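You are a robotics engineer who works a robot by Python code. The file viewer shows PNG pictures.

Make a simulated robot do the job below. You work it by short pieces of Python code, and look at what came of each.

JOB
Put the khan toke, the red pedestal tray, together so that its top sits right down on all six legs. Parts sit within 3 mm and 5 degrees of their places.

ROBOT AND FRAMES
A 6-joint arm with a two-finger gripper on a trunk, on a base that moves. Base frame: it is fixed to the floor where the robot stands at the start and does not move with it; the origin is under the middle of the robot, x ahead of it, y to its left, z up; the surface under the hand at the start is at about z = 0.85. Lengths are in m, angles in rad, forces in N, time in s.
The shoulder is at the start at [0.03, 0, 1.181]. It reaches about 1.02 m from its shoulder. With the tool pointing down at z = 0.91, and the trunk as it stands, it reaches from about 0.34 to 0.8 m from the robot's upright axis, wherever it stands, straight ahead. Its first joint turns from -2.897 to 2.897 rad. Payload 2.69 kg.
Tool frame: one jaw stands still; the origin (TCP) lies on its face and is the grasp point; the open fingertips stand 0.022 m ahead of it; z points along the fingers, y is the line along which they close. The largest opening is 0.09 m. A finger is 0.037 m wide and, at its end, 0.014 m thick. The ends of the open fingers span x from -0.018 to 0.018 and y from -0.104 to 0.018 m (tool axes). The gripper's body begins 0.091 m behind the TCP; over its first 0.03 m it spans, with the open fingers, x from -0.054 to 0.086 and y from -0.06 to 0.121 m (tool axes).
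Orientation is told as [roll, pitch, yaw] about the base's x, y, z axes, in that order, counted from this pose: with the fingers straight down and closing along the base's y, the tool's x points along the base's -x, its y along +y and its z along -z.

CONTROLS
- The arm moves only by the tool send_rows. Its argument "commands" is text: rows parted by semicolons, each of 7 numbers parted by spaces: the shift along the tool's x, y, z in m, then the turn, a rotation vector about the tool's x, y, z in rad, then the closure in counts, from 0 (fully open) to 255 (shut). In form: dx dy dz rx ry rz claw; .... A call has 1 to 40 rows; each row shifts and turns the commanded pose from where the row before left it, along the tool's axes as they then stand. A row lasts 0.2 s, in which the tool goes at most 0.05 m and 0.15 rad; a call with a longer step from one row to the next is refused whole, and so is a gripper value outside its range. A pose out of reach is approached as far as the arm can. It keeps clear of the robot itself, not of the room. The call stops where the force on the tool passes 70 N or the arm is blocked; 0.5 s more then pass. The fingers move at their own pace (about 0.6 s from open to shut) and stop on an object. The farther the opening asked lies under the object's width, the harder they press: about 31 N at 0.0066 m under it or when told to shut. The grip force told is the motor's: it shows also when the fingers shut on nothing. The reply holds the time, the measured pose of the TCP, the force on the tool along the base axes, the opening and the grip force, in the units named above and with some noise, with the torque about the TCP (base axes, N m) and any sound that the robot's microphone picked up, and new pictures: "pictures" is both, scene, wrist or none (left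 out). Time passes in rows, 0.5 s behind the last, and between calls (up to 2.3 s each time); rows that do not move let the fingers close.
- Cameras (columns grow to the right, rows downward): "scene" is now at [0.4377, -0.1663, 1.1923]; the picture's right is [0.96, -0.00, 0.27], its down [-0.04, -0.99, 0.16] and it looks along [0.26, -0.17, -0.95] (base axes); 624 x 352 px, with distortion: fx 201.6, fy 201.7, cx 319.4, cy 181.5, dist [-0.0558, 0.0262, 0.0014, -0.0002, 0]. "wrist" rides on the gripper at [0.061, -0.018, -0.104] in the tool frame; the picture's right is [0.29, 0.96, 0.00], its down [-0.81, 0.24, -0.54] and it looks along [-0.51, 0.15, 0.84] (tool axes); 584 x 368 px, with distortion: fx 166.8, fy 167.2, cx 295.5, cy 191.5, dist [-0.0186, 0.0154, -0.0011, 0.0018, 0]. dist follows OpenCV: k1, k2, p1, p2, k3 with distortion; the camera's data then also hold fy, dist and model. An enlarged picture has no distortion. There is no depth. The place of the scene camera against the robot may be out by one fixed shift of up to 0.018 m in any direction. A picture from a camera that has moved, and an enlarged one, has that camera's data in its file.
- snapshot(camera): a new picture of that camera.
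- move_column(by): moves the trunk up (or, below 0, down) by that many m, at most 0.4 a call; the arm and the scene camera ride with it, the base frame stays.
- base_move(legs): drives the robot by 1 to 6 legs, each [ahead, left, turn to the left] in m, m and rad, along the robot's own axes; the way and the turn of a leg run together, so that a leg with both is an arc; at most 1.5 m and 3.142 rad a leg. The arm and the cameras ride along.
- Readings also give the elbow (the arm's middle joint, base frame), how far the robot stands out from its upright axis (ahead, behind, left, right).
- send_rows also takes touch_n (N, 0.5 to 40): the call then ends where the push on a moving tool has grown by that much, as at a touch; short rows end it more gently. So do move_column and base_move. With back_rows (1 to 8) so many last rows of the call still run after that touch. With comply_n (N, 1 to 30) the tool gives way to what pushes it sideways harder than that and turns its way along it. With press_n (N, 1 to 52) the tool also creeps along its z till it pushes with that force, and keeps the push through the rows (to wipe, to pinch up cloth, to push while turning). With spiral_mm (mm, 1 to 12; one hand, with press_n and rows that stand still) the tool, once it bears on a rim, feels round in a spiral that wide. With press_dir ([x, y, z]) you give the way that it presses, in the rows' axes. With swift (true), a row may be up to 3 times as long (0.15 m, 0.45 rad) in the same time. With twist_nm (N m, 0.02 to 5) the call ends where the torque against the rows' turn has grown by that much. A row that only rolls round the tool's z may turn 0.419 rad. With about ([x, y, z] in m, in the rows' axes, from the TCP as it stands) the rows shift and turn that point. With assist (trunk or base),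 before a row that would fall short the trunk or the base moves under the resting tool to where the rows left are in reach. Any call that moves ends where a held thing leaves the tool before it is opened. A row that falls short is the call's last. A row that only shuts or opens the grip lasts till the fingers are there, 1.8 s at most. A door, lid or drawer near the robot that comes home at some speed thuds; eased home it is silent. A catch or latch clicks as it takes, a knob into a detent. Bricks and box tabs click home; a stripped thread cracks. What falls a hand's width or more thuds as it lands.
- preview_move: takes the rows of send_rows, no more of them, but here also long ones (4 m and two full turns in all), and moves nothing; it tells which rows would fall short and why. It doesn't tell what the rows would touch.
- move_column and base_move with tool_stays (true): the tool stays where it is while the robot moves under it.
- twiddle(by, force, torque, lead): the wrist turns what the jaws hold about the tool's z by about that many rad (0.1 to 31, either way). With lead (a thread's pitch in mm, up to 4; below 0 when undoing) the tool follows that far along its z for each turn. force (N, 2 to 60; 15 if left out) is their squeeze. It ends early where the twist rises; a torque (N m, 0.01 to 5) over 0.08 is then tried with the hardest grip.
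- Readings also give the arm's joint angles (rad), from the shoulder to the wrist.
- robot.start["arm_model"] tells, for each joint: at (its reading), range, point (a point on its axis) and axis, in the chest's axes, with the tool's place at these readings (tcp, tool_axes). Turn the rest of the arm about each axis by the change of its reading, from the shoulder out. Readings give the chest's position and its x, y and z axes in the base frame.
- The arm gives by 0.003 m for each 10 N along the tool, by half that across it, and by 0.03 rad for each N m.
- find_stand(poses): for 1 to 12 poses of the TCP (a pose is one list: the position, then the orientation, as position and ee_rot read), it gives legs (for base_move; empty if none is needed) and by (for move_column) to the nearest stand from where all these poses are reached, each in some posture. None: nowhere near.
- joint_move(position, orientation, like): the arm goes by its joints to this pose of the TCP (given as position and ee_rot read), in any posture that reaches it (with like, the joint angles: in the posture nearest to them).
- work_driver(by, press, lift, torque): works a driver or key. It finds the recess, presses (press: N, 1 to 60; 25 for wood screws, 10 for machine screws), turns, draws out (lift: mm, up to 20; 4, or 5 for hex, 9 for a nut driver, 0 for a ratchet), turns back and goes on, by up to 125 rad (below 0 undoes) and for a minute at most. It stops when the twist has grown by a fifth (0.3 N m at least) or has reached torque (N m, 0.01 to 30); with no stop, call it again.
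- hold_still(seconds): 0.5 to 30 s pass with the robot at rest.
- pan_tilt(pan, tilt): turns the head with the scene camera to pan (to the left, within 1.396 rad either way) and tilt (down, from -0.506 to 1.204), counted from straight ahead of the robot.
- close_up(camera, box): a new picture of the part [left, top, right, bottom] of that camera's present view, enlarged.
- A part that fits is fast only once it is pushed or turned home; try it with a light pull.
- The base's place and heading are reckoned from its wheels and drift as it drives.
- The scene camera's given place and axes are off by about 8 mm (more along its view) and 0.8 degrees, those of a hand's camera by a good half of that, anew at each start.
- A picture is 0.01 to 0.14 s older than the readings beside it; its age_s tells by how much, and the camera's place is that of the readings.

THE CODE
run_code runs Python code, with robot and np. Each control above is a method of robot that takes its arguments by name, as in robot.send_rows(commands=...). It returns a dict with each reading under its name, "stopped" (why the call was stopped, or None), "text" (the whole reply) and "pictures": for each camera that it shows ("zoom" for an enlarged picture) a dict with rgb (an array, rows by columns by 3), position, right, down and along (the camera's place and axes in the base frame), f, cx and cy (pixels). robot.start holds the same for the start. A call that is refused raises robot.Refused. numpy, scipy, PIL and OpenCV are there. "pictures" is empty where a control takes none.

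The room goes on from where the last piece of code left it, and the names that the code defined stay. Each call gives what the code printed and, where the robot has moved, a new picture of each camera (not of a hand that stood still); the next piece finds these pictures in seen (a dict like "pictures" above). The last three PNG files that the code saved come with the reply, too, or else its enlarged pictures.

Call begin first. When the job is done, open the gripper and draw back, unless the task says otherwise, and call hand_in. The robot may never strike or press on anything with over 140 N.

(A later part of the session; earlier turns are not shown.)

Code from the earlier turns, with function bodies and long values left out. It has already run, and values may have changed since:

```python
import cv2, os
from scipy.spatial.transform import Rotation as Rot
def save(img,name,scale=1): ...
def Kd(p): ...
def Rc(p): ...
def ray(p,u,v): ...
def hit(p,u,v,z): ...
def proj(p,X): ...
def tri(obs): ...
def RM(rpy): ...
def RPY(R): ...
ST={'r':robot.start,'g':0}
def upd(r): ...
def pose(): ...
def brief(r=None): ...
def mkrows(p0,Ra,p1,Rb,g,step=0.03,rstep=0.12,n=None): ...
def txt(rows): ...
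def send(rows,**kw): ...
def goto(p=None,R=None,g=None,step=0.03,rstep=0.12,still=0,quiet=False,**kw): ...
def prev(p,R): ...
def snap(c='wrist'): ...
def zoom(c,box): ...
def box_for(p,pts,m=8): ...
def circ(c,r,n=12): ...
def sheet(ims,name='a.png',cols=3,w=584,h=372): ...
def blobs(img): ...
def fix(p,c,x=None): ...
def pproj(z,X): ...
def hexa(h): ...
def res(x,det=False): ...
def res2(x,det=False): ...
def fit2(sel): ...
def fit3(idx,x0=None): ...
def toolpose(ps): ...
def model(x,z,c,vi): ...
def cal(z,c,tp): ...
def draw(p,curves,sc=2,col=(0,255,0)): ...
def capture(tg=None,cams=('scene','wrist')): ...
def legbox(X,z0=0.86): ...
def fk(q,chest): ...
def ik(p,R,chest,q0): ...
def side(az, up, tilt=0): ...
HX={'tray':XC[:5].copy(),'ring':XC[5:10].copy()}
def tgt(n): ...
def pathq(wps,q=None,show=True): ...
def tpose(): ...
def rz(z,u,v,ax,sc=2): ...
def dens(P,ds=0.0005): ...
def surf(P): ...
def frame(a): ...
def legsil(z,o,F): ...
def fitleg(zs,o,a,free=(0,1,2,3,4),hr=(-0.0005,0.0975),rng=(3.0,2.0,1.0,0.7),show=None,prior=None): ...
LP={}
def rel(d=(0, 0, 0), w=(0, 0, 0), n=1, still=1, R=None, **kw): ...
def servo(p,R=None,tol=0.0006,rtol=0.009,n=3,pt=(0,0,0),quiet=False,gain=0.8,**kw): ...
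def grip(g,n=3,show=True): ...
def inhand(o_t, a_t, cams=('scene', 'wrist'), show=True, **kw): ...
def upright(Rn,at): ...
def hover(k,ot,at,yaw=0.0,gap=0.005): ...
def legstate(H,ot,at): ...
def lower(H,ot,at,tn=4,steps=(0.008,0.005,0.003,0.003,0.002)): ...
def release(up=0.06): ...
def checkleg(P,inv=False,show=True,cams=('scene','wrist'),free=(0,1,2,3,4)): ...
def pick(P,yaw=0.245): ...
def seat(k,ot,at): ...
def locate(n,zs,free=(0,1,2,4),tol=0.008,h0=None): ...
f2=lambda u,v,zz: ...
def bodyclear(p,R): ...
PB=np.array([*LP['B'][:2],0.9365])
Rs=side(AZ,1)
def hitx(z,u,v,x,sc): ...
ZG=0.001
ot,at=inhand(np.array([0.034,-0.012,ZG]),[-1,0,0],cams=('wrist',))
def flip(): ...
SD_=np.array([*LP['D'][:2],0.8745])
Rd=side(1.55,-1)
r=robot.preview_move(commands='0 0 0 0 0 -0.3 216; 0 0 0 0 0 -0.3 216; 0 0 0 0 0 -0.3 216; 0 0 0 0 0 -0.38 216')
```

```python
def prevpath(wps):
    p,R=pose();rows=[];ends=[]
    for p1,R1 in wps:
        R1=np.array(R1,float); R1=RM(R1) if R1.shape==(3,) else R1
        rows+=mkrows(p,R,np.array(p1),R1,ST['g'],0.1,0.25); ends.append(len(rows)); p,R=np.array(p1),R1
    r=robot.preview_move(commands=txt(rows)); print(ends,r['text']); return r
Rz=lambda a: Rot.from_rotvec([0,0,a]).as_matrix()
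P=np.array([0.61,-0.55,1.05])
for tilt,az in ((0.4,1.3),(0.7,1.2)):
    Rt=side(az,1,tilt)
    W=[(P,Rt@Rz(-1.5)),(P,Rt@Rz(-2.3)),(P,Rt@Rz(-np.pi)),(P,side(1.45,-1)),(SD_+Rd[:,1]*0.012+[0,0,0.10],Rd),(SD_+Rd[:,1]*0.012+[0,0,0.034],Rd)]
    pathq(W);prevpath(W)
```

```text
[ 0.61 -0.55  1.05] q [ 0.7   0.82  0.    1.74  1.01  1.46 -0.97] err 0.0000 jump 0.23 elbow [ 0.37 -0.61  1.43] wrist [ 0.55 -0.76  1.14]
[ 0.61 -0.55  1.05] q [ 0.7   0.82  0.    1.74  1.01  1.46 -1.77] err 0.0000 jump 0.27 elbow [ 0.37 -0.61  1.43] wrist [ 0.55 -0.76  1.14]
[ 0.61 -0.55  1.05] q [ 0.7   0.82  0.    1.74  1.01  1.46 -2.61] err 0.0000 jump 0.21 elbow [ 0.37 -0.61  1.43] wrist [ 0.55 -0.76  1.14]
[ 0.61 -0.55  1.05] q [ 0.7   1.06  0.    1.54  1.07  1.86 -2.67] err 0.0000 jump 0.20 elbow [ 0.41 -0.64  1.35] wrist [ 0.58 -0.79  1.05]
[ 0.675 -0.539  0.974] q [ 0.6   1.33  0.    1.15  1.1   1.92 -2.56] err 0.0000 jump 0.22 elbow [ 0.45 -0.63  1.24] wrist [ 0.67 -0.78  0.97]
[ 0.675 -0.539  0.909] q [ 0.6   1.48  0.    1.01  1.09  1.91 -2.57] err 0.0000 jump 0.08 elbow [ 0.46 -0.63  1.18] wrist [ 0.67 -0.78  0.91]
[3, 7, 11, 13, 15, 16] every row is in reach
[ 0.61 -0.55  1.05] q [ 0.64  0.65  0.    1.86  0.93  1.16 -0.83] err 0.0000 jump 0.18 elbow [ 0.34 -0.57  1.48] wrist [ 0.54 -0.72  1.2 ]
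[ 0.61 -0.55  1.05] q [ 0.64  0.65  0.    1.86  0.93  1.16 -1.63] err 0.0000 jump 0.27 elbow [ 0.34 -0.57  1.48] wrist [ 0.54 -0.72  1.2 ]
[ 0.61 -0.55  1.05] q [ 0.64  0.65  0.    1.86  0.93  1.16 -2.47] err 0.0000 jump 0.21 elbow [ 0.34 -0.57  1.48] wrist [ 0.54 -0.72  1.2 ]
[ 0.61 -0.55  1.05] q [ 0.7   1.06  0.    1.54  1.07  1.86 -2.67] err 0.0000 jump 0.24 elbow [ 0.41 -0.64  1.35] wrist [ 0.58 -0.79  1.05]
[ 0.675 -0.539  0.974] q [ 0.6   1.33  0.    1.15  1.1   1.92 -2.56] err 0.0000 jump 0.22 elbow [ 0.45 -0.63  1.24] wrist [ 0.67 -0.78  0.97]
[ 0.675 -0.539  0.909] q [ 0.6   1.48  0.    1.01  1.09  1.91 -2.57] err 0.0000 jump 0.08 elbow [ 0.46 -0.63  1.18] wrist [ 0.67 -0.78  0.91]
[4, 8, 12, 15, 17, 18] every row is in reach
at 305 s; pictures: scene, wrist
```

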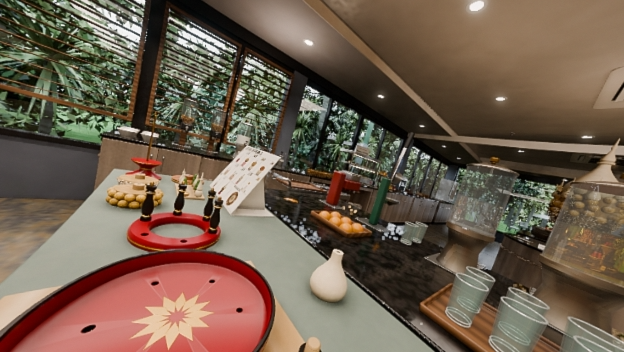

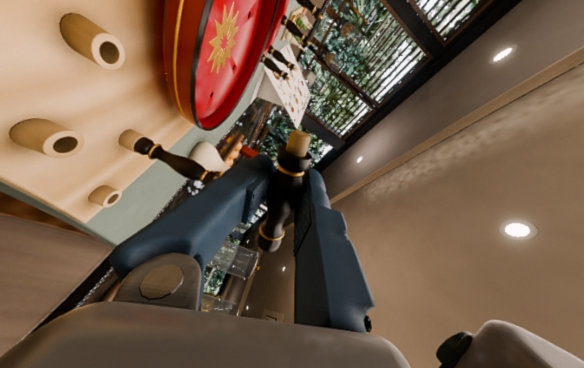

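```python
Rt=side(1.25,1,0.55)
W=[(P,Rt@Rz(-1.5)),(P,Rt@Rz(-2.3)),(P,Rt@Rz(-np.pi)),(P,side(1.45,-1)),(SD_+Rd[:,1]*0.012+[0,0,0.12],Rd)]
for p,R in W:
    r=goto(p,R,rstep=0.1)
    assert not r['stopped'] and np.linalg.norm(Rot.from_matrix(pose()[1]@R.T).as_rotvec())<0.06
ot=np.array([0.0340,-0.0125,0.0012]); 
Rd2=upright(Rd,at); tip=ot-at*0.012
servo(SD_+[0,0,0.06],Rd2,pt=tip,n=2,touch_n=4)
r=servo(SD_+[0,0,0.02],Rd2,pt=tip,n=2,touch_n=4);brief()
ot2,at2=inhand(ot,at,cams=('wrist',))
```

```text
t 306.9 pos [0.6097, -0.5487, 1.0513] rot [1.019, 0.061, -0.354] F [1.1, 0.7, 0.6] M [0.01, 0.01, 0.05] open 0.0229 ff 30.9 q [0.675, 0.717, 0.0, 1.81, 0.972, 1.311, -0.909] STOP None []
t 308.9 pos [0.6111, -0.5508, 1.0503] rot [0.891, -0.608, 0.107] F [0.4, 0.5, -0.2] M [0.03, -0.01, -0.01] open 0.0229 ff 30.4 q [0.681, 0.721, 0.0, 1.813, 0.981, 1.311, -1.716] STOP None []
t 311.2 pos [0.6084, -0.5491, 1.0476] rot [0.0, -1.016, 1.248] F [0.3, -1.2, 0.0] M [-0.03, 0.0, 0.01] open 0.0229 ff 30.6 q [0.675, 0.717, 0.0, 1.815, 0.974, 1.302, -2.553] STOP None []
t 312.8 pos [0.6114, -0.5506, 1.0526] rot [2.518, -1.569, -1.06] F [0.3, 0.1, 0.0] M [-0.02, -0.01, 0.0] open 0.0229 ff 30.1 q [0.695, 1.042, 0.0, 1.545, 1.063, 1.864, -2.665] STOP None []
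t 313.8 pos [0.6755, -0.539, 0.993] rot [-1.78, -1.567, -2.961] F [0.0, 0.0, -0.4] M [0.0, -0.03, 0.0] open 0.0229 ff 30.4 q [0.602, 1.267, 0.0, 1.203, 1.101, 1.915, -2.562] STOP None []
servo 2 [-0.37 -0.28  0.11] [ 3.9  1.8 -1.3] F [-0.9, -1.0, 0.2]
servo 2 [ 0.72 -0.07  0.6 ] [ 3.5  1.8 -0.9] F [-0.1, -0.7, -0.4]
t 318.1 pos [0.6751, -0.5401, 0.94] rot [1.858, -1.56, -0.308] F [-0.1, -0.7, -0.4] M [0.02, -0.01, 0.01] open 0.0229 ff 30.0 q [0.602, 1.386, 0.0, 1.105, 1.089, 1.911, -2.571] STOP None []
inhand [ 33.76 -12.44   1.34] axis [-0.9997  0.0071  0.0217] head [-56.22 -11.79   3.29] ([98], 0.165) | world [ 0.6867 -0.539   0.9062] [0.0012 0.02   0.9998]
at 319 s; pictures: scene, wrist, a.png
```

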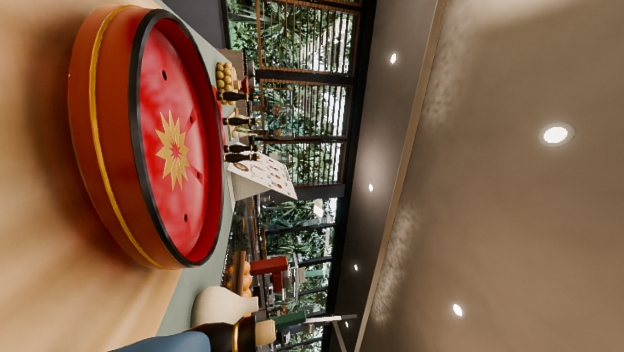

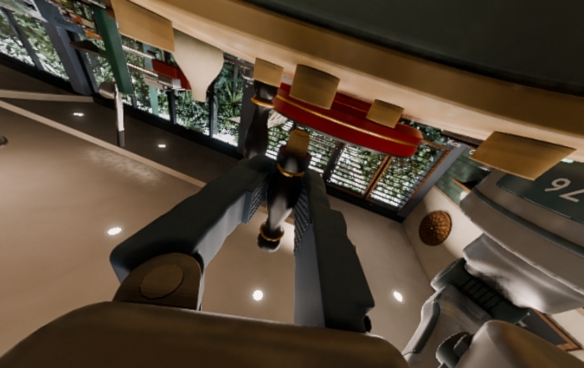

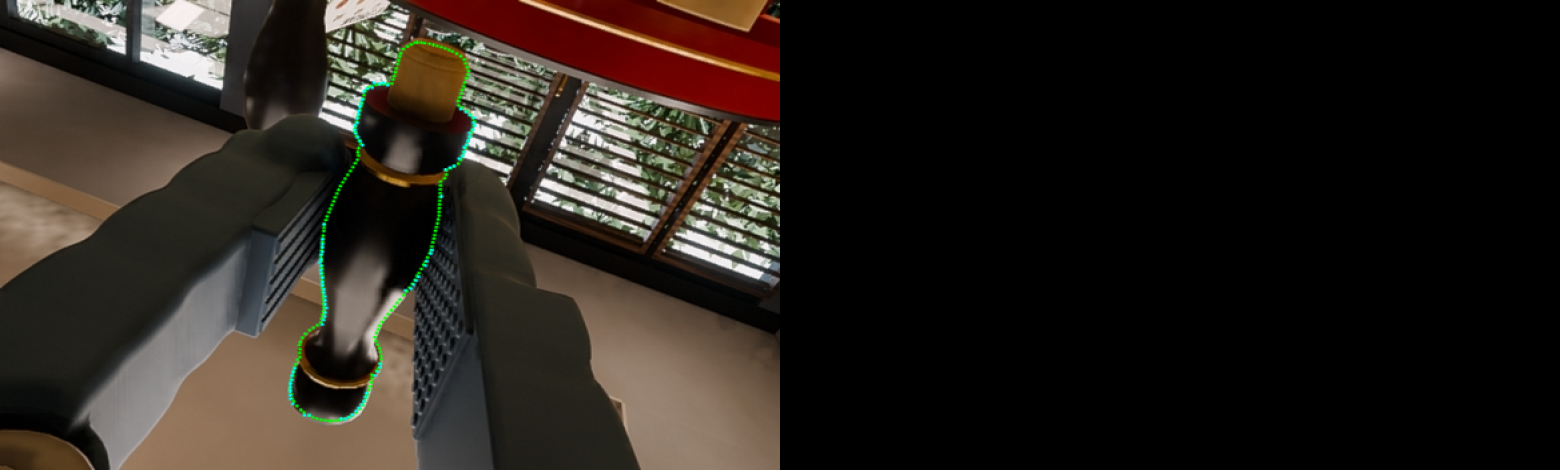

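```python
servo(SD_+[0,0,0.004],Rd2,pt=tip,n=4,tol=0.0005,touch_n=3)
e=lower(SD_,ot,at,tn=3,steps=(0.007,0.005,0.004,0.002))
z=zoom('wrist',[230,90,370,260]); save(np.rot90(z['rgb'],2),'a.png',2)
```

```text
servo 4 [ 0.15  0.23 -0.26] [ 4.2  1.7 -1.5] F [-1.0, 0.1, -0.2]
  shoulder-hole mm [-0.36  0.31  9.08] tilt mrad [-1.6  3.8] F [-0.8, 0.2, -0.7] M [0.01, 0.02, 0.0] None []
  shoulder-hole mm [-0.45 -0.    4.69] tilt mrad [-1.7  3.8] F [0.0, 0.1, -0.7] M [0.0, 0.0, 0.02] None []
  shoulder-hole mm [-0.45  0.31  0.28] tilt mrad [-1.7  3.8] F [0.8, 0.0, -0.3] M [0.01, -0.03, 0.02] None []
  shoulder-hole mm [-0.95  0.21  0.26] tilt mrad [-2.   2.8] F [-0.8, -0.1, 2.4] M [0.05, 0.0, -0.03] stopped in row 3: the force on the tool changed by as much as was asked; the commanded pose now lies on the row's line, as far along as the tool got []
at 328 s; pictures: scene, wrist, a.png
```

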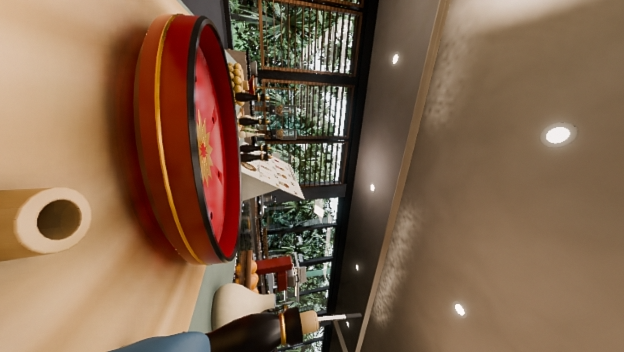

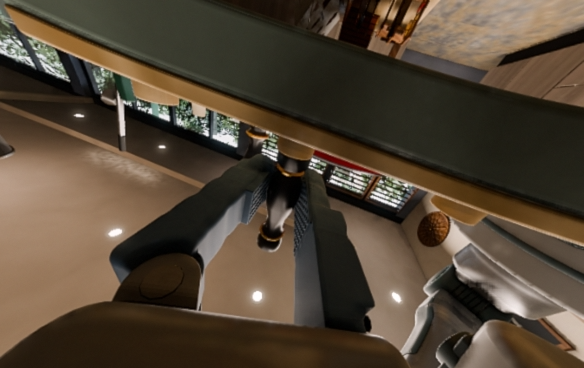

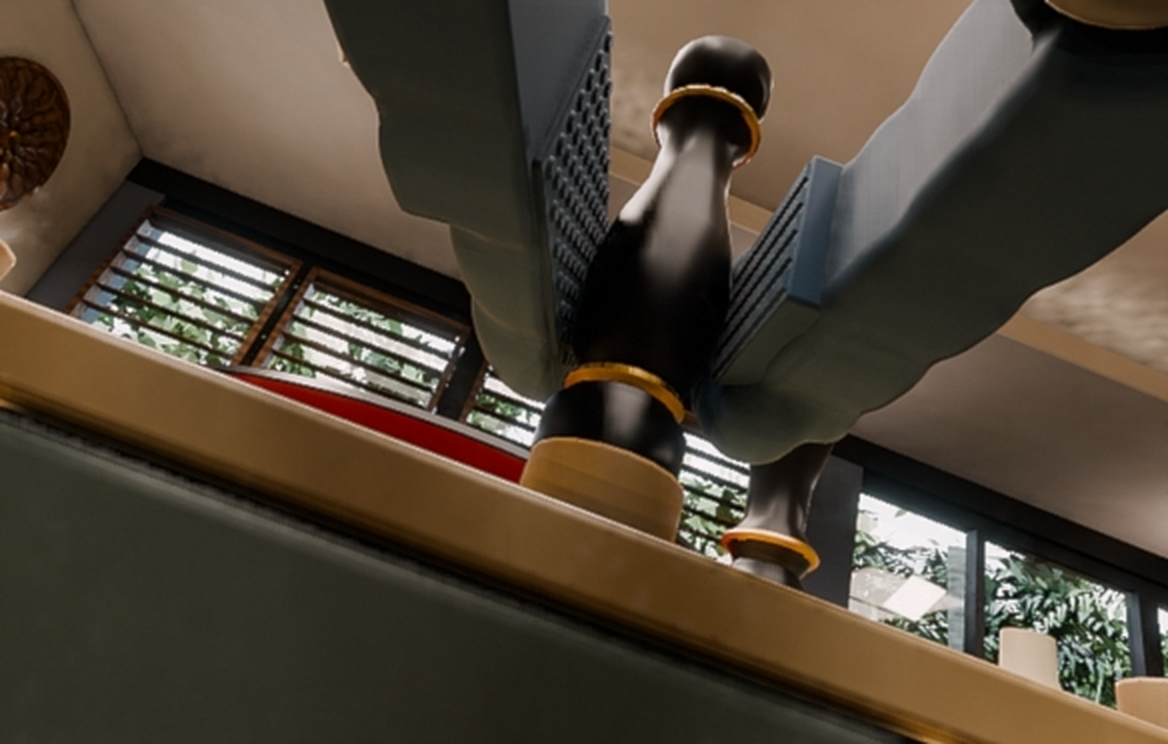

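```python
def side_release():
    for g in (195,180,135): grip(g,2,show=False)
    Ra=pose()[1]
    r=rel(Ra[:,1]*0.007,n=2,touch_n=3); assert not r['stopped']
    r=rel([0,0,0.10],n=6,touch_n=3); assert not r['stopped']
    p=pose()[0]
    W=[([p[0],p[1],1.07],side(1.45,-1,0.1)),([p[0],p[1],1.09],side(1.3,-1,0.8)),([p[0],p[1],1.09],[0,0,1.0]),([p[0],p[1],1.09],[0,0,0.245])]
    r=prevpath(W); assert 'every row' in r['text']
    for p,R in W:
        r=goto(p,R,quiet=True); assert not r['stopped']
side_release()
checkleg(SD_)
```

```text
[1, 4, 8, 12] every row is in reach
leg off mm [ 0.13 -0.1   1.34] tilt mrad [2.3 8.2] ([76, 42], 0.085)
at 342 s; pictures: scene, wrist, b.png
```

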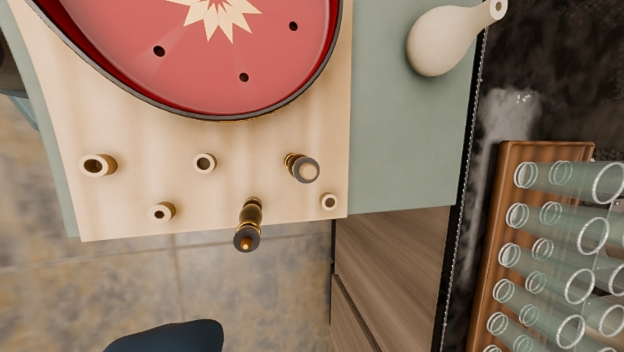

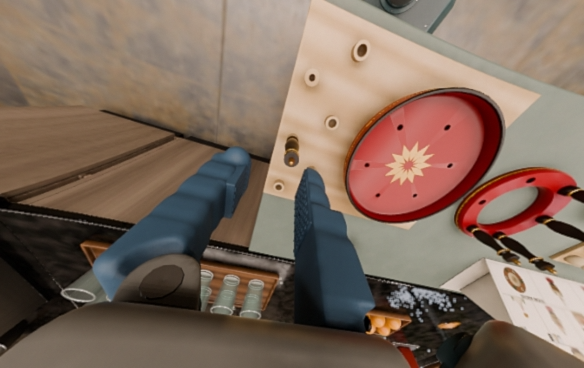

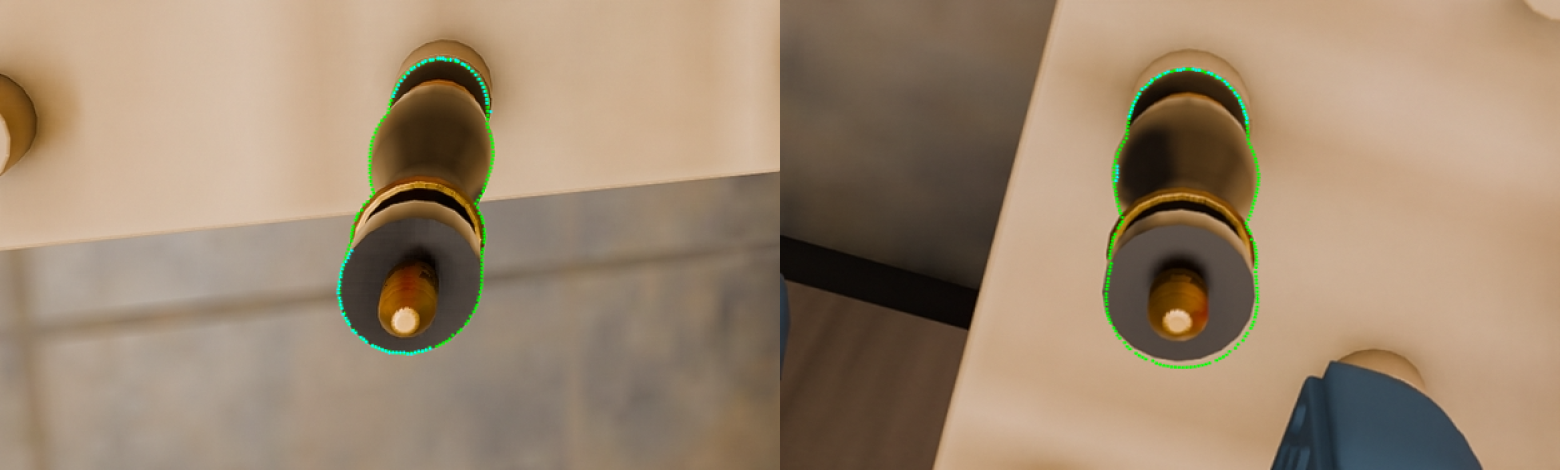

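```python
ot,at=pick(LP['D'])
ot,at=hover(5,ot,at,yaw=0.1)
```

```text
servo 2 [0.31 0.24 0.43] [ 2.1  2.5 -2.6] F [0.9, -0.3, -0.7]
g 217 open 0.021 ff 30.2 F [0.8, 0.3, 1.4] M [0.01, -0.04, 0.02] None
inhand [  0.66 -11.42  94.43] axis [-0.0017  0.0114 -0.9999] head [  0.51 -10.39   4.43] ([93, 98], 0.147) | world [ 0.6874 -0.5393  0.9187] [-0.0102  0.0144  0.9998]
ring [5, 4] [ 0.5568  0.0122  0.8719  0.086  -0.2723] rms 0.02
ring moved [-0.07  0.09  0.    0.   -0.62]
inhand [  0.79 -11.18  94.68] axis [-0.0054  0.0096 -0.9999] head [  0.3  -10.31   4.68] ([108, 108], 0.094) | world [ 0.5786 -0.0719  0.934 ] [ 0.0038 -0.0044  1.    ]
servo 1 [ 0.02  0.38 -0.18] [-4.4 -3.7  1.4] F [0.4, 0.0, -0.1]
at 364 s; pictures: scene, wrist, a.png
```

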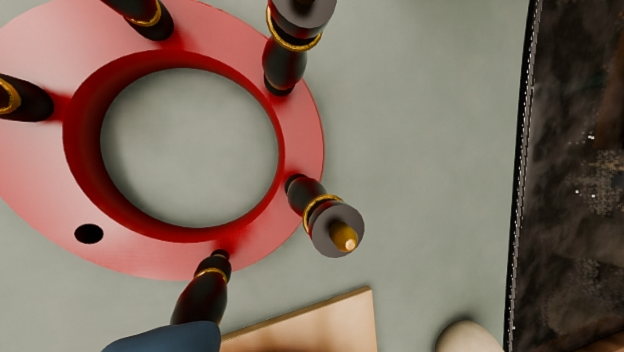

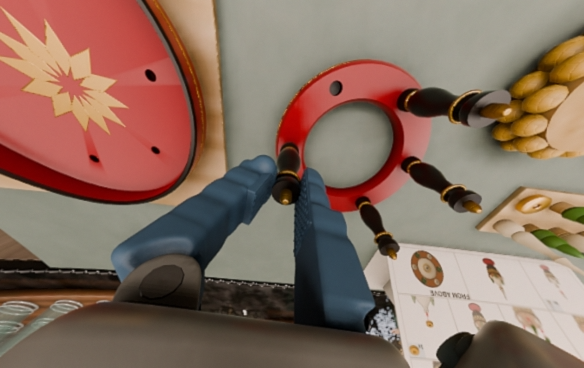

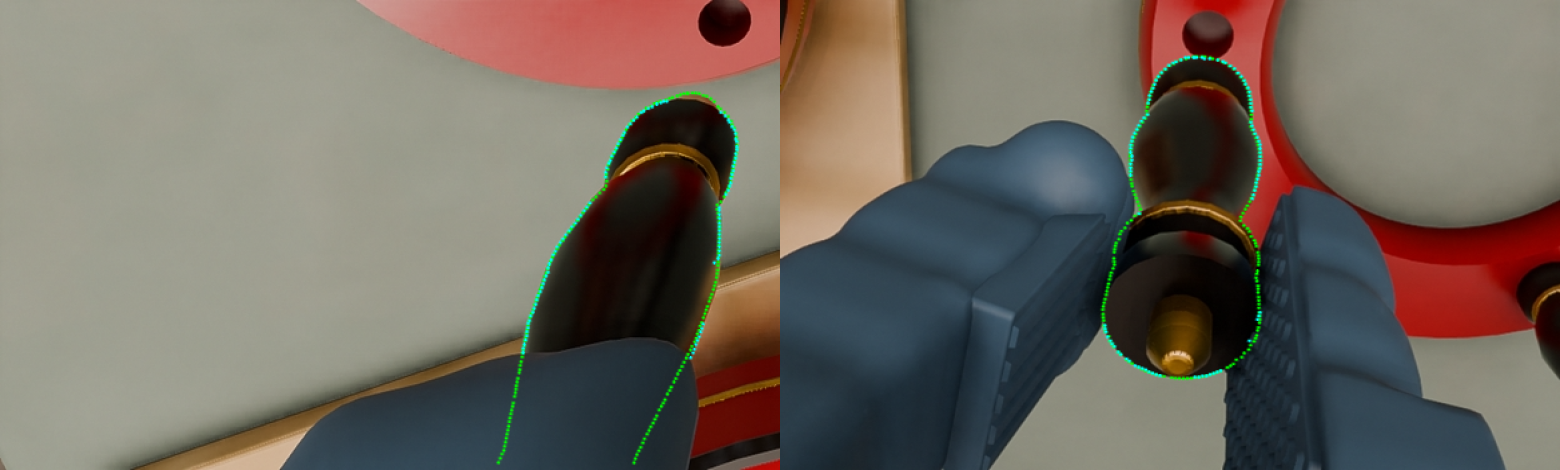

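```python
seat(5,ot,at)
Rs=side(1.5,1); PE=np.array([*LP['E'][:2],0.9365]); p=pose()[0]
W=[([p[0],p[1],1.12],[0,0,0]),([0.56,-0.62,1.13],[0,0,-1.0]),([0.56,-0.64,1.13],[0,0,1.1-np.pi]),([0.58,-0.64,1.12],side(1.1,1)),([0.72,-0.54,1.02],side(1.4,1)),(PE+Rs[:,1]*0.019-Rs[:,2]*0.05,Rs)]
q=pathq(W); r=prevpath(W+[(PE+Rs[:,1]*0.013,Rs)])
if 'every row' in r['text']:
    for p,R in W:
        r=goto(p,R,quiet=True)
        if r['stopped']:break
    servo(*W[-1],n=2)
    oE,aE=checkleg([*LP['E'][:2],0.8745],inv=True,free=(0,1)); print(oE,LP['E'])
```

```text
shoulder-hole mm [-0.23 -0.65  9.7 ] tilt mrad [ 3.9 -4.3] F [0.2, -0.1, -1.3] M [0.01, 0.0, 0.0] None []
  shoulder-hole mm [-0.44 -0.22  2.96] tilt mrad [ 3.3 -4.4] F [-0.7, -0.6, 0.3] M [-0.01, -0.02, 0.02] None []
  shoulder-hole mm [-0.6  -0.38 -0.4 ] tilt mrad [ 3.1 -4.1] F [-0.2, 0.4, 0.7] M [-0.04, -0.03, 0.0] None []
  shoulder-hole mm [-0.58 -0.47 -0.48] tilt mrad [ 4.2 -4.1] F [1.0, 0.8, 1.3] M [-0.01, 0.01, -0.03] stopped in row 3: the force on the tool changed by as much as was asked; the commanded pose now lies on the row's line, as far along as the tool got []
t 376.3 pos [0.5765, -0.0577, 1.0655] rot [0.013, -0.002, 0.098] F [-0.5, -0.3, -0.6] M [0.0, 0.01, 0.01] open 0.0424 ff 0.1 q [-0.639, 0.552, 0.0, 1.682, 0.012, 0.897, 0.534] STOP None []
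leg off mm [-0.22 -0.29  0.05] tilt mrad [4.1 4.1] ([64, 74], 0.099)
[ 0.576 -0.058  1.12 ] q [-0.64  0.5   0.    1.62  0.    1.02  0.64] err 0.0000 jump 0.07 elbow [ 0.3  -0.26  1.52] wrist [ 0.58 -0.06  1.36]
[ 0.56 -0.62  1.13] q [0.47 0.33 0.   1.87 0.   0.95 0.53] err 0.0000 jump 0.11 elbow [ 0.27 -0.47  1.55] wrist [ 0.56 -0.62  1.37]
[ 0.56 -0.64  1.13] q [0.5  0.35 0.   1.84 0.   0.96 1.54] err 0.0000 jump 0.20 elbow [ 0.27 -0.48  1.55] wrist [ 0.56 -0.64  1.37]
[ 0.58 -0.64  1.12] q [0.91 0.88 0.   1.68 1.19 1.81 0.54] err 0.0000 jump 0.27 elbow [ 0.33 -0.66  1.41] wrist [ 0.47 -0.85  1.12]
[ 0.72 -0.54  1.02] q [0.59 1.25 0.   1.17 1.25 1.85 0.68] err 0.0000 jump 0.23 elbow [ 0.45 -0.62  1.27] wrist [ 0.68 -0.77  1.02]
[ 0.742 -0.52   0.936] q [0.54 1.51 0.   0.82 1.24 1.9  0.75] err 0.0000 jump 0.20 elbow [ 0.47 -0.6   1.17] wrist [ 0.73 -0.76  0.94]
[1, 7, 12, 19, 21, 22, 23] every row is in reach
servo 2 [-0.19 -0.04 -0.38] [-2.5  1.1  3. ] F [0.2, 0.9, 0.8]
leg off mm [-0.31  0.54  0.  ] tilt mrad [0. 0.] ([144, 152], 0.214)
[ 0.7263 -0.4685  0.9705] [ 0.7266 -0.469   0.9705]
at 393 s; pictures: scene, wrist, b.png
```

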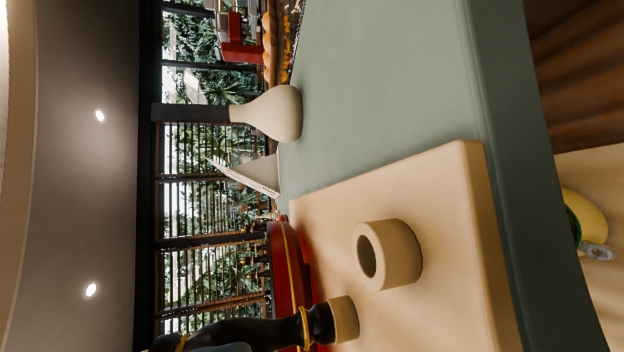

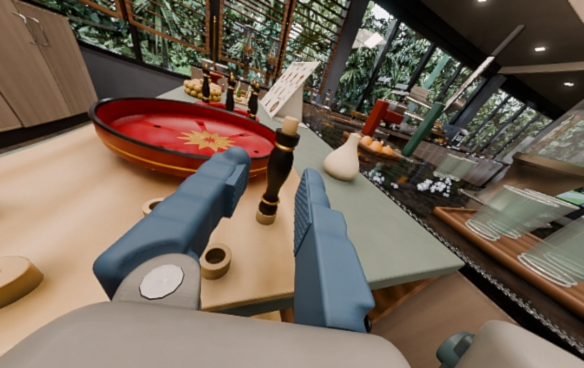

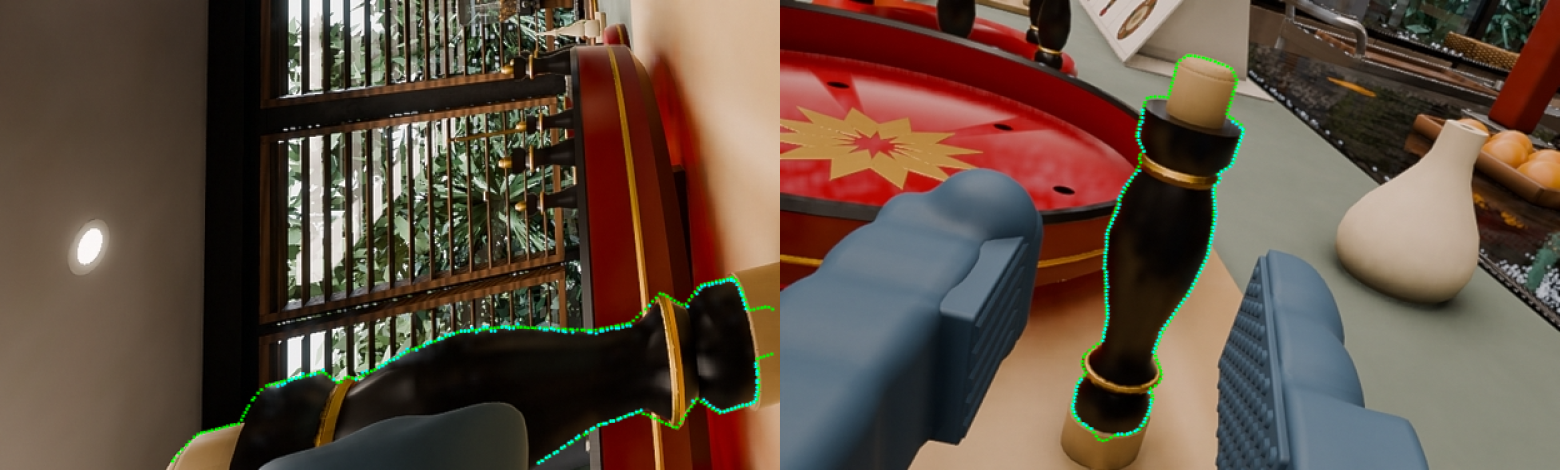

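```python
PE=np.array([0.7264,-0.4688,0.9365])
r=goto(PE+Rs[:,1]*0.018-Rs[:,2]*ZG,Rs,step=0.01,touch_n=3); assert not r['stopped']
servo(PE+Rs[:,1]*0.0126-Rs[:,2]*ZG,Rs,touch_n=3)
for g in (170,180,189,198,207,216): grip(g,2)
p0,Ra=tpose(); ot0=Ra.T@(np.array([*PE[:2],0.9705])-p0); print(ot0*1000)
r=rel([0,0,0.022],n=5,touch_n=5);brief()
ot,at=inhand(np.array([0.034,-0.012,ZG]),[-1,0,0],cams=('wrist',))
```

```text
t 395.6 pos [0.743, -0.4707, 0.9354] rot [2.645, 1.568, 0.997] F [0.1, 0.0, -0.5] M [-0.02, 0.01, 0.01] open 0.0424 ff 0.2 q [0.471, 1.422, 0.0, 1.026, 1.258, 1.822, 0.648] STOP None []
servo 3 [0.01 0.49 0.02] [-2.4  1.1  3. ] F [0.4, -0.7, -0.1]
g 170 open 0.0294 ff 0.1 F [0.1, -0.3, 0.7] M [0.01, -0.01, 0.02] None
g 180 open 0.0264 ff 0.2 F [0.3, -0.2, -0.5] M [0.02, 0.01, 0.0] None
g 189 open 0.0241 ff 0.8 F [-0.1, -0.4, 0.9] M [0.03, 0.03, 0.02] None
g 198 open 0.0227 ff 12.5 F [-0.5, -0.1, -0.5] M [0.0, -0.02, 0.0] None
g 207 open 0.0223 ff 28.9 F [-0.7, -0.1, 1.0] M [-0.02, 0.04, 0.04] None
g 216 open 0.0223 ff 30.1 F [0.2, 0.1, 1.4] M [0.01, 0.0, 0.05] None
[ 34.1299 -11.9779   0.2221]
t 403.2 pos [0.7387, -0.4691, 0.9587] rot [0.999, 1.564, -0.645] F [-0.4, 0.1, -0.7] M [0.0, -0.02, 0.01] open 0.0223 ff 29.7 q [0.473, 1.36, 0.0, 1.096, 1.253, 1.817, 0.637] STOP None []
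inhand [ 33.26 -12.     1.9 ] axis [-1.      0.003   0.0017] head [-56.74 -11.73   2.06] ([108], 0.119) | world [ 0.7268 -0.4672  0.9921] [ 0.0068 -0.0002 -1.    ]
at 404 s; pictures: scene, wrist, a.png
```

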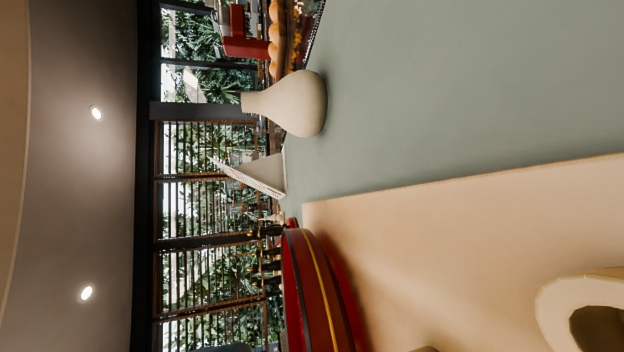

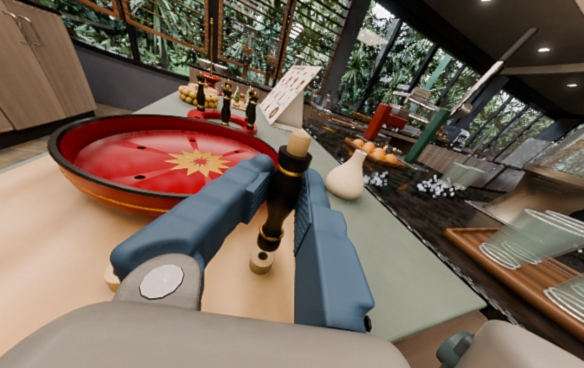

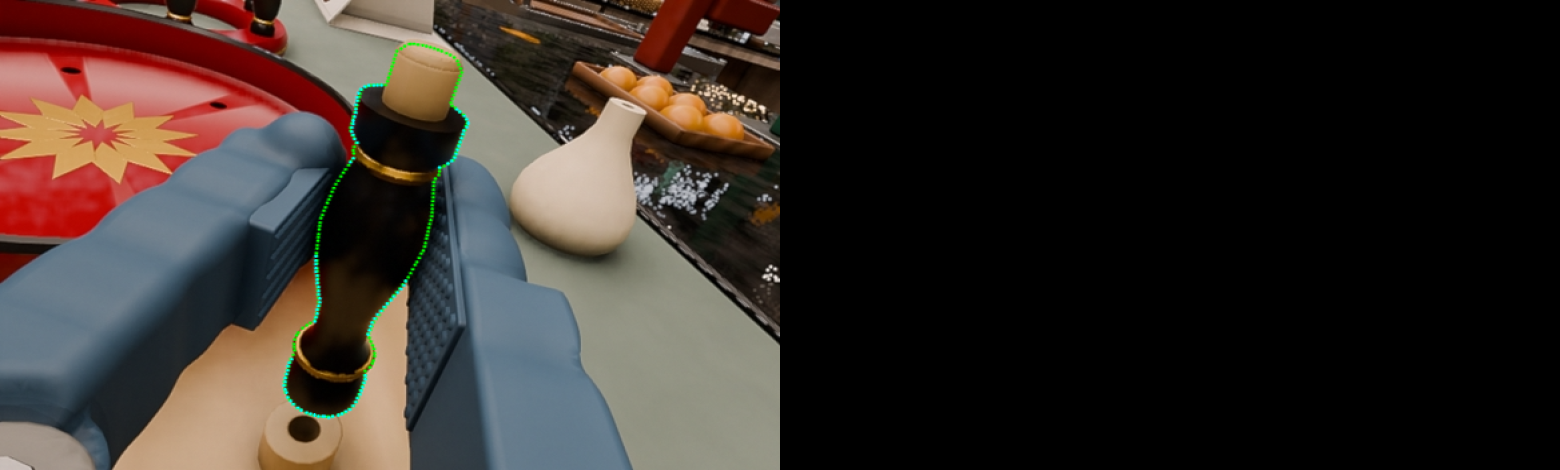

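```python
p=pose()[0]
W=[([p[0],p[1],1.05],Rs),(P,Rt),(P,Rt@Rz(-1.1)),(P,Rt@Rz(-2.2)),(P,Rt@Rz(-np.pi)),(P,side(1.45,-1)),(SD_+Rd[:,1]*0.012+[0,0,0.12],Rd)]
r=prevpath(W); assert 'every row' in r['text']
for p,R in W:
    r=goto(p,R,rstep=0.1,quiet=True)
    assert not r['stopped'] and np.linalg.norm(Rot.from_matrix(pose()[1]@R.T).as_rotvec())<0.06
ot=np.array([0.0340,-0.0121,0.0009])
Rd2=upright(Rd,at); tip=ot-at*0.012
servo(SD_+[0,0,0.06],Rd2,pt=tip,n=2,touch_n=4)
r=servo(SD_+[0,0,0.02],Rd2,pt=tip,n=2,touch_n=4);brief()
ot2,at2=inhand(ot,at,cams=('wrist',))
```

```text
[1, 4, 9, 14, 18, 21, 22] every row is in reach
servo 2 [0.11 0.43 0.7 ] [-0.   5.4 -3.4] F [-0.8, 0.2, -0.1]
servo 2 [-0.08 -0.67 -0.19] [ 0.4  5.5 -3.7] F [0.1, 0.4, -0.9]
t 423.2 pos [0.6743, -0.54, 0.9409] rot [-2.19, -1.567, -2.541] F [0.1, 0.4, -0.9] M [0.01, -0.03, -0.01] open 0.0223 ff 29.6 q [0.6, 1.386, 0.0, 1.101, 1.089, 1.913, -2.58] STOP None []
inhand [ 33.41 -12.03   1.39] axis [-0.9997  0.0008  0.0233] head [-56.57 -11.96   3.49] ([89], 0.147) | world [ 0.6874 -0.5382  0.9073] [-0.0029  0.0219  0.9998]
at 424 s; pictures: scene, wrist, a.png
```

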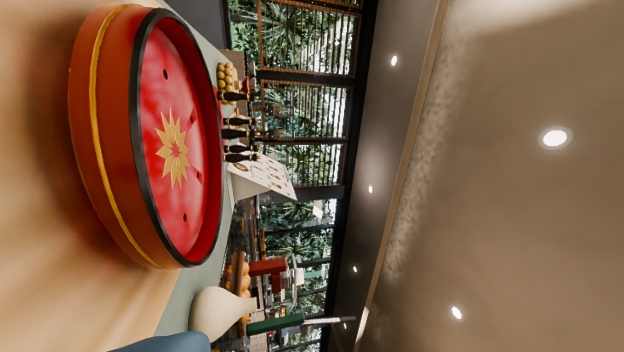

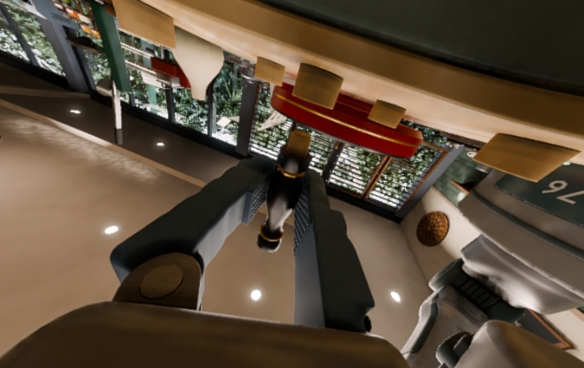

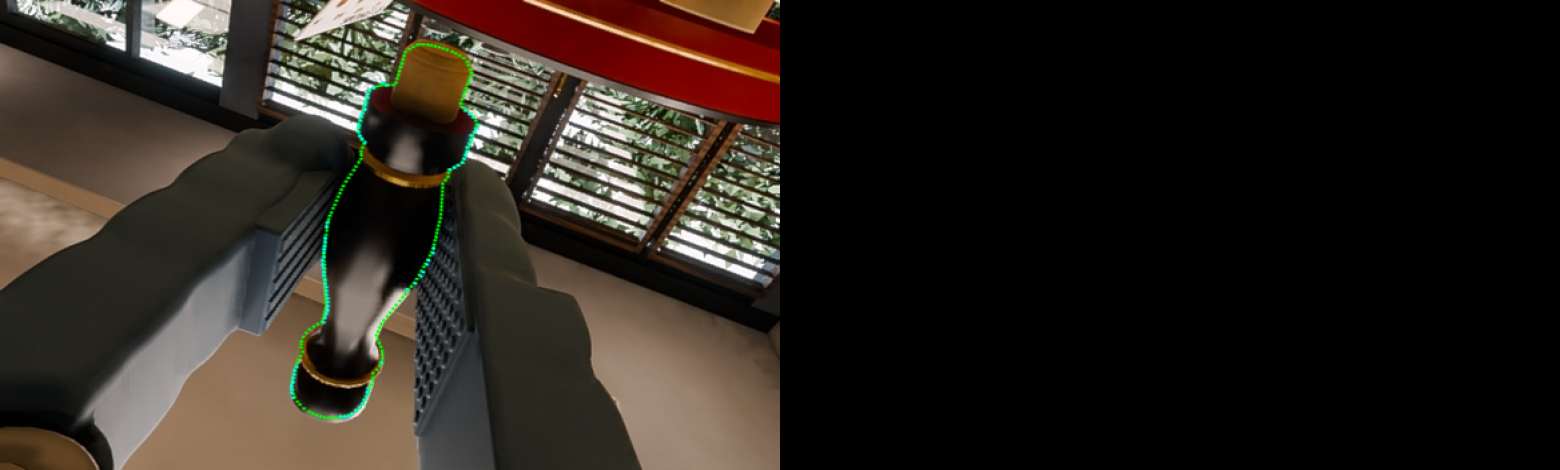

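```python
servo(SD_+[0,0,0.004],Rd2,pt=tip,n=4,tol=0.0005,touch_n=3)
e=lower(SD_,ot,at,tn=3,steps=(0.007,0.005,0.004,0.002))
z=zoom('wrist',[230,90,370,260]); save(np.rot90(z['rgb'],2),'a.png',1.5)
assert abs(e[2])<0.001
side_release()
checkleg(SD_,free=(0,1))
```

```text
servo 4 [0.49 0.64 0.18] [ 0.2  5.7 -3.5] F [-0.5, -0.3, -0.8]
  shoulder-hole mm [-0.39 -0.71  9.5 ] tilt mrad [-5.4  0. ] F [1.0, -0.1, -0.3] M [0.0, -0.02, 0.0] None []
  shoulder-hole mm [-0.18 -0.53  3.7 ] tilt mrad [-5.6  0.3] F [1.2, -0.5, -0.1] M [-0.01, 0.0, -0.01] None []
  shoulder-hole mm [-0.28 -0.62  0.19] tilt mrad [-5.5  0.3] F [-0.3, -0.1, 1.3] M [0.01, 0.03, 0.02] None []
  shoulder-hole mm [-0.32 -0.58  0.16] tilt mrad [-5.1 -0. ] F [-1.3, 0.4, 2.1] M [-0.05, 0.06, -0.02] stopped in row 3: the force on the tool changed by as much as was asked; the commanded pose now lies on the row's line, as far along as the tool got []
[1, 4, 8, 12] every row is in reach
leg off mm [ 0.67 -0.73  0.  ] tilt mrad [0. 0.] ([67, 31], 0.15)
at 448 s; pictures: scene, wrist, a.png, b.png
```

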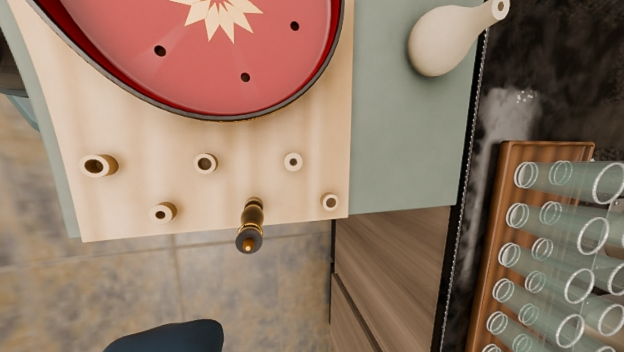

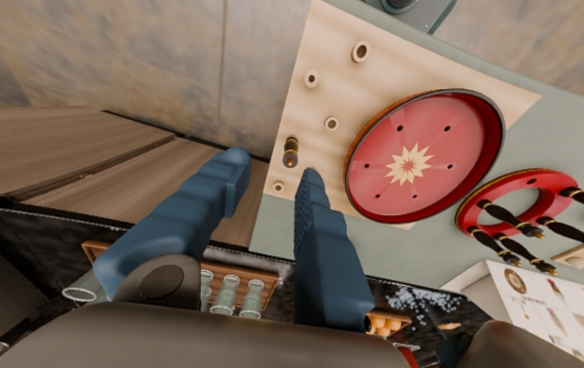

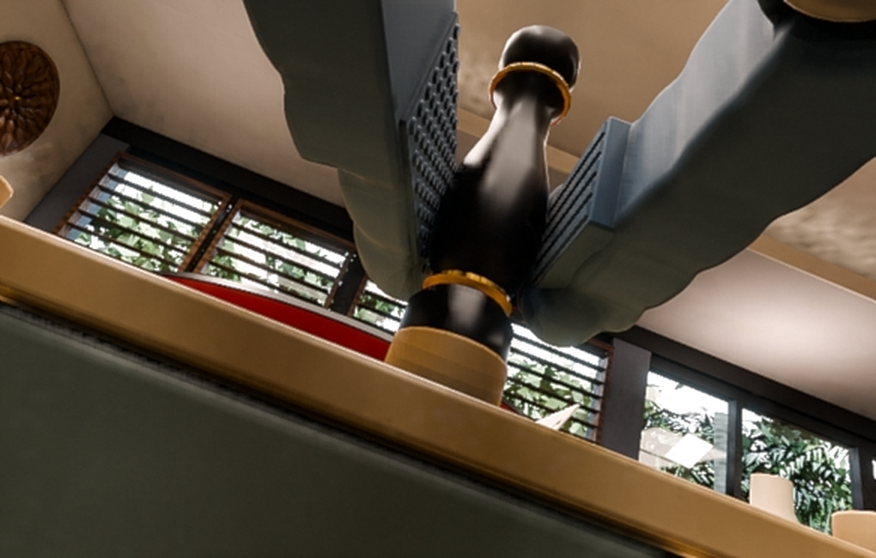

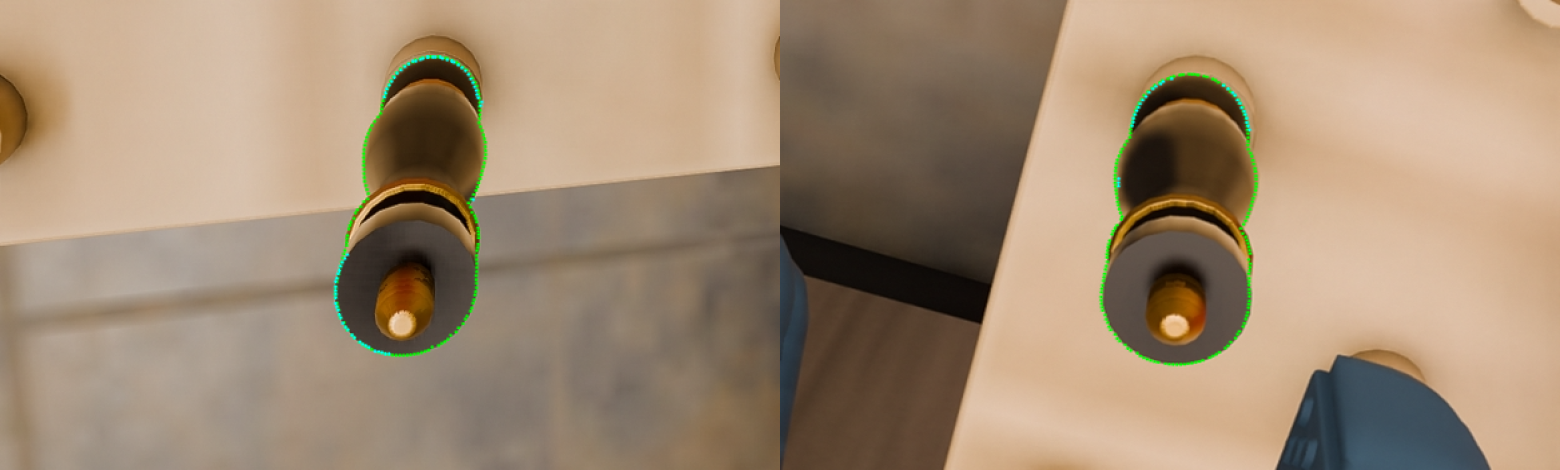

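```python
ot,at=pick(LP['D']+[0.0005,-0.0005,0])
ot,at=hover(4,ot,at,yaw=-0.2)
```

```text
servo 2 [-0.03  0.39  0.17] [-3.2  3.4 -2.5] F [-0.2, -0.1, 0.1]
g 217 open 0.021 ff 30.7 F [-0.5, -0.3, 0.6] M [0.01, 0.03, 0.0] None
inhand [ -0.42 -11.44  93.29] axis [ 0.0039  0.0094 -0.9999] head [ -0.07 -10.59   3.29] ([91, 90], 0.155) | world [ 0.6881 -0.5396  0.9199] [-0.0047  0.0054  1.    ]
ring [4] [ 0.5568  0.0122  0.8719  0.086  -0.2719] rms 0.0
ring moved [ 0.05 -0.    0.    0.    0.34]
inhand [ -0.33 -11.19  93.56] axis [ 0.0004  0.008  -1.    ] head [ -0.29 -10.47   3.56] ([131, 99], 0.133) | world [ 0.4941 -0.0482  0.9322] [ 0.009  -0.0041  1.    ]
servo 2 [-0.16 -0.01 -0.41] [-1.2 -1.5  5.1] F [0.3, 0.1, -0.7]
at 472 s; pictures: scene, wrist, a.png
```

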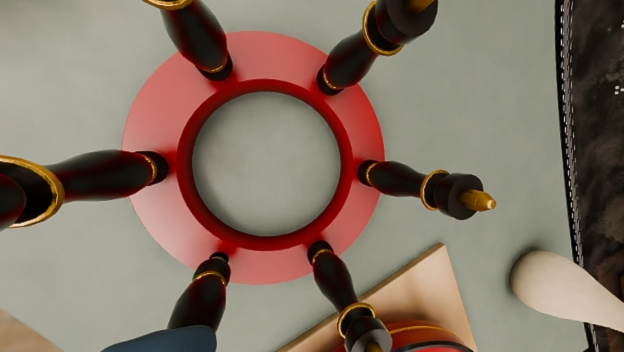

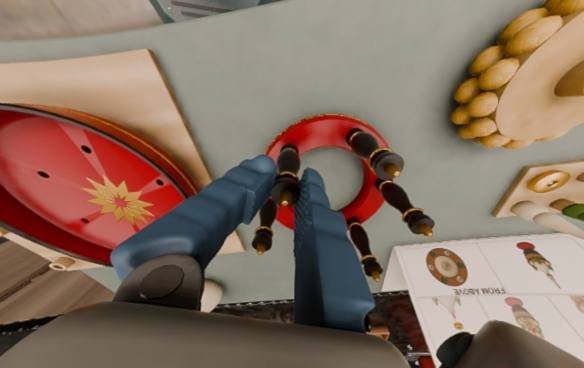

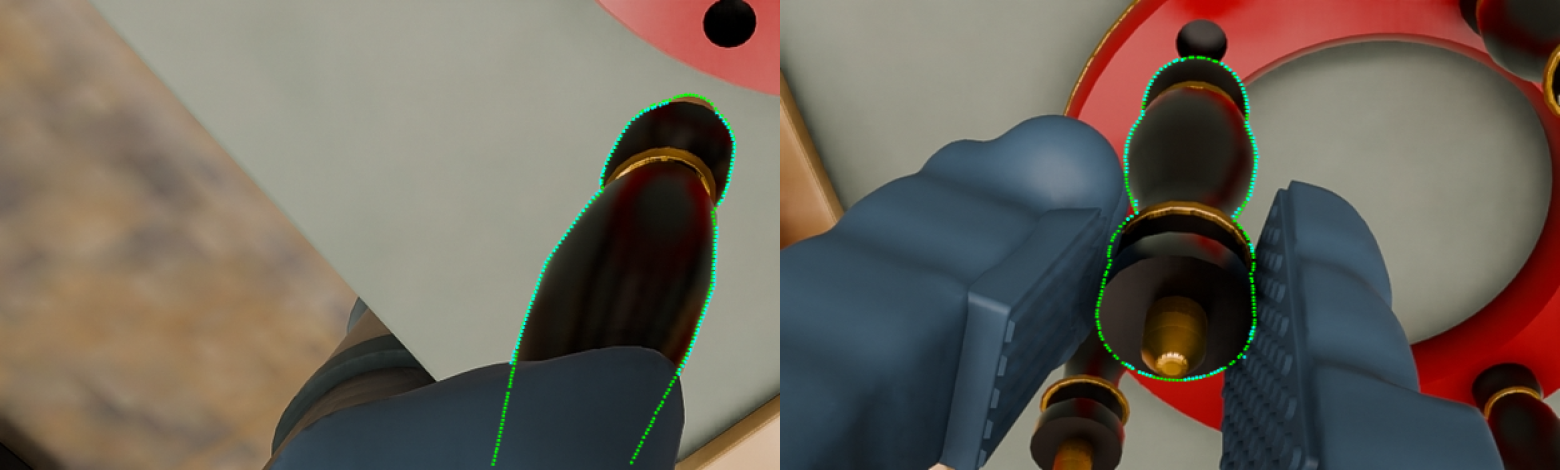

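```python
seat(4,ot,at)
PIN0=hexa(HX['ring'])+[0,0,0.1076]
def pintips(zs,show=True):
    out=[];ims=[]
    for k in range(6):
        ob=[]
        for z in zs:
            uv=pproj(z,PIN0[k])[0]; ppm=z['f']/((PIN0[k]-z['position'])@z['along'])/1000; w=int(5*ppm)
            x0,y0=int(uv[0])-w,int(uv[1])-w
            if x0<0 or y0<0 or x0+2*w>=z['rgb'].shape[1] or y0+2*w>=z['rgb'].shape[0]: continue
            c=z['rgb'][y0:y0+2*w+1,x0:x0+2*w+1].astype(float); g=cv2.GaussianBlur(c[:,:,0]+c[:,:,1],(0,0),0.5*ppm)
            yy,xx=np.mgrid[:2*w+1,:2*w+1]; g[np.hypot(xx+x0-uv[0],yy+y0-uv[1])>3*ppm]=0
            j=np.unravel_index(g.argmax(),g.shape); g0=c[:,:,0]+c[:,:,1]
            m=(g0>0.85*g.max())&(np.hypot(xx-j[1],yy-j[0])<2.6*ppm); u,v=xx[m].mean()+x0,yy[m].mean()+y0
            ob.append((z,u,v)); im=cv2.resize(c.astype(np.uint8),(200,200),interpolation=cv2.INTER_CUBIC); s=200/(2*w+1)
            cv2.drawMarker(im,(int((u-x0+.5)*s),int((v-y0+.5)*s)),(0,0,255),cv2.MARKER_CROSS,12,1); ims.append(im)
        X,e=tri(ob); out.append(X); print(k,X,((X-PIN0[k])*1000).round(2),e)
    if show: sheet(ims,'a.png',cols=6,w=200,h=200)
    return np.array(out)
zs=[]
for p,o in [([0.53,-0.06,1.10],[0,0,0]),([0.56,0.02,1.10],[0,0,-1.2]),([0.56,-0.04,1.10],[0,0,1.0])]:
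    goto(p,o,quiet=True); v=capture({'p':circ([*HX['ring'][:2],0.98],0.095)},cams=('scene',)); zs+=list(v['z'].values())
PIN=pintips(zs)
```

```text
shoulder-hole mm [0.21 0.01 9.48] tilt mrad [ 1.4 -1.4] F [0.4, -0.2, -0.4] M [0.01, 0.03, 0.01] None []
  shoulder-hole mm [0.39 0.3  3.1 ] tilt mrad [ 1.5 -1.3] F [-0.3, 0.3, -0.4] M [0.0, -0.02, -0.02] None []
  shoulder-hole mm [ 0.03 -0.32 -0.46] tilt mrad [ 2.2 -0.3] F [0.0, -1.4, 0.8] M [-0.04, -0.04, -0.03] None []
  shoulder-hole mm [-0.01 -0.07 -0.46] tilt mrad [ 0.1 -0.2] F [-0.5, 0.3, 2.1] M [-0.09, -0.06, 0.01] stopped in row 4: the force on the tool changed by as much as was asked; the commanded pose now lies on the row's line, as far along as the tool got []
t 485.5 pos [0.4987, -0.032, 1.0655] rot [0.006, 0.001, -0.205] F [-0.2, 0.1, 0.7] M [-0.01, -0.05, -0.02] open 0.0429 ff 0.0 q [-0.764, 0.468, 0.0, 1.833, 0.005, 0.834, 0.965] STOP None []
leg off mm [-0.16  0.18  0.1 ] tilt mrad [ 2.7 -3.4] ([72, 61], 0.095)
0 [ 0.6391 -0.0103  0.9781] [-0.54  0.61 -1.47] [0.07, 0.07, 0.03]
1 [0.618  0.0729 0.978 ] [-0.22  0.48 -1.53] [0.14, 0.08, 0.08]
2 [0.5354 0.096  0.9783] [-0.06  0.55 -1.27] [0.06, 0.08, 0.03]
3 [0.4735 0.0353 0.978 ] [-0.45  0.02 -1.51] [0.16, 0.19, 0.03]
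4 [ 0.495  -0.0479  0.9782] [-0.37  0.08 -1.37] [0.04, 0.01, 0.04]
5 [ 0.5778 -0.0716  0.9782] [-0.49 -0.45 -1.38] [0.15, 0.08, 0.07]
at 495 s; pictures: scene, wrist, b.png, a.png
```

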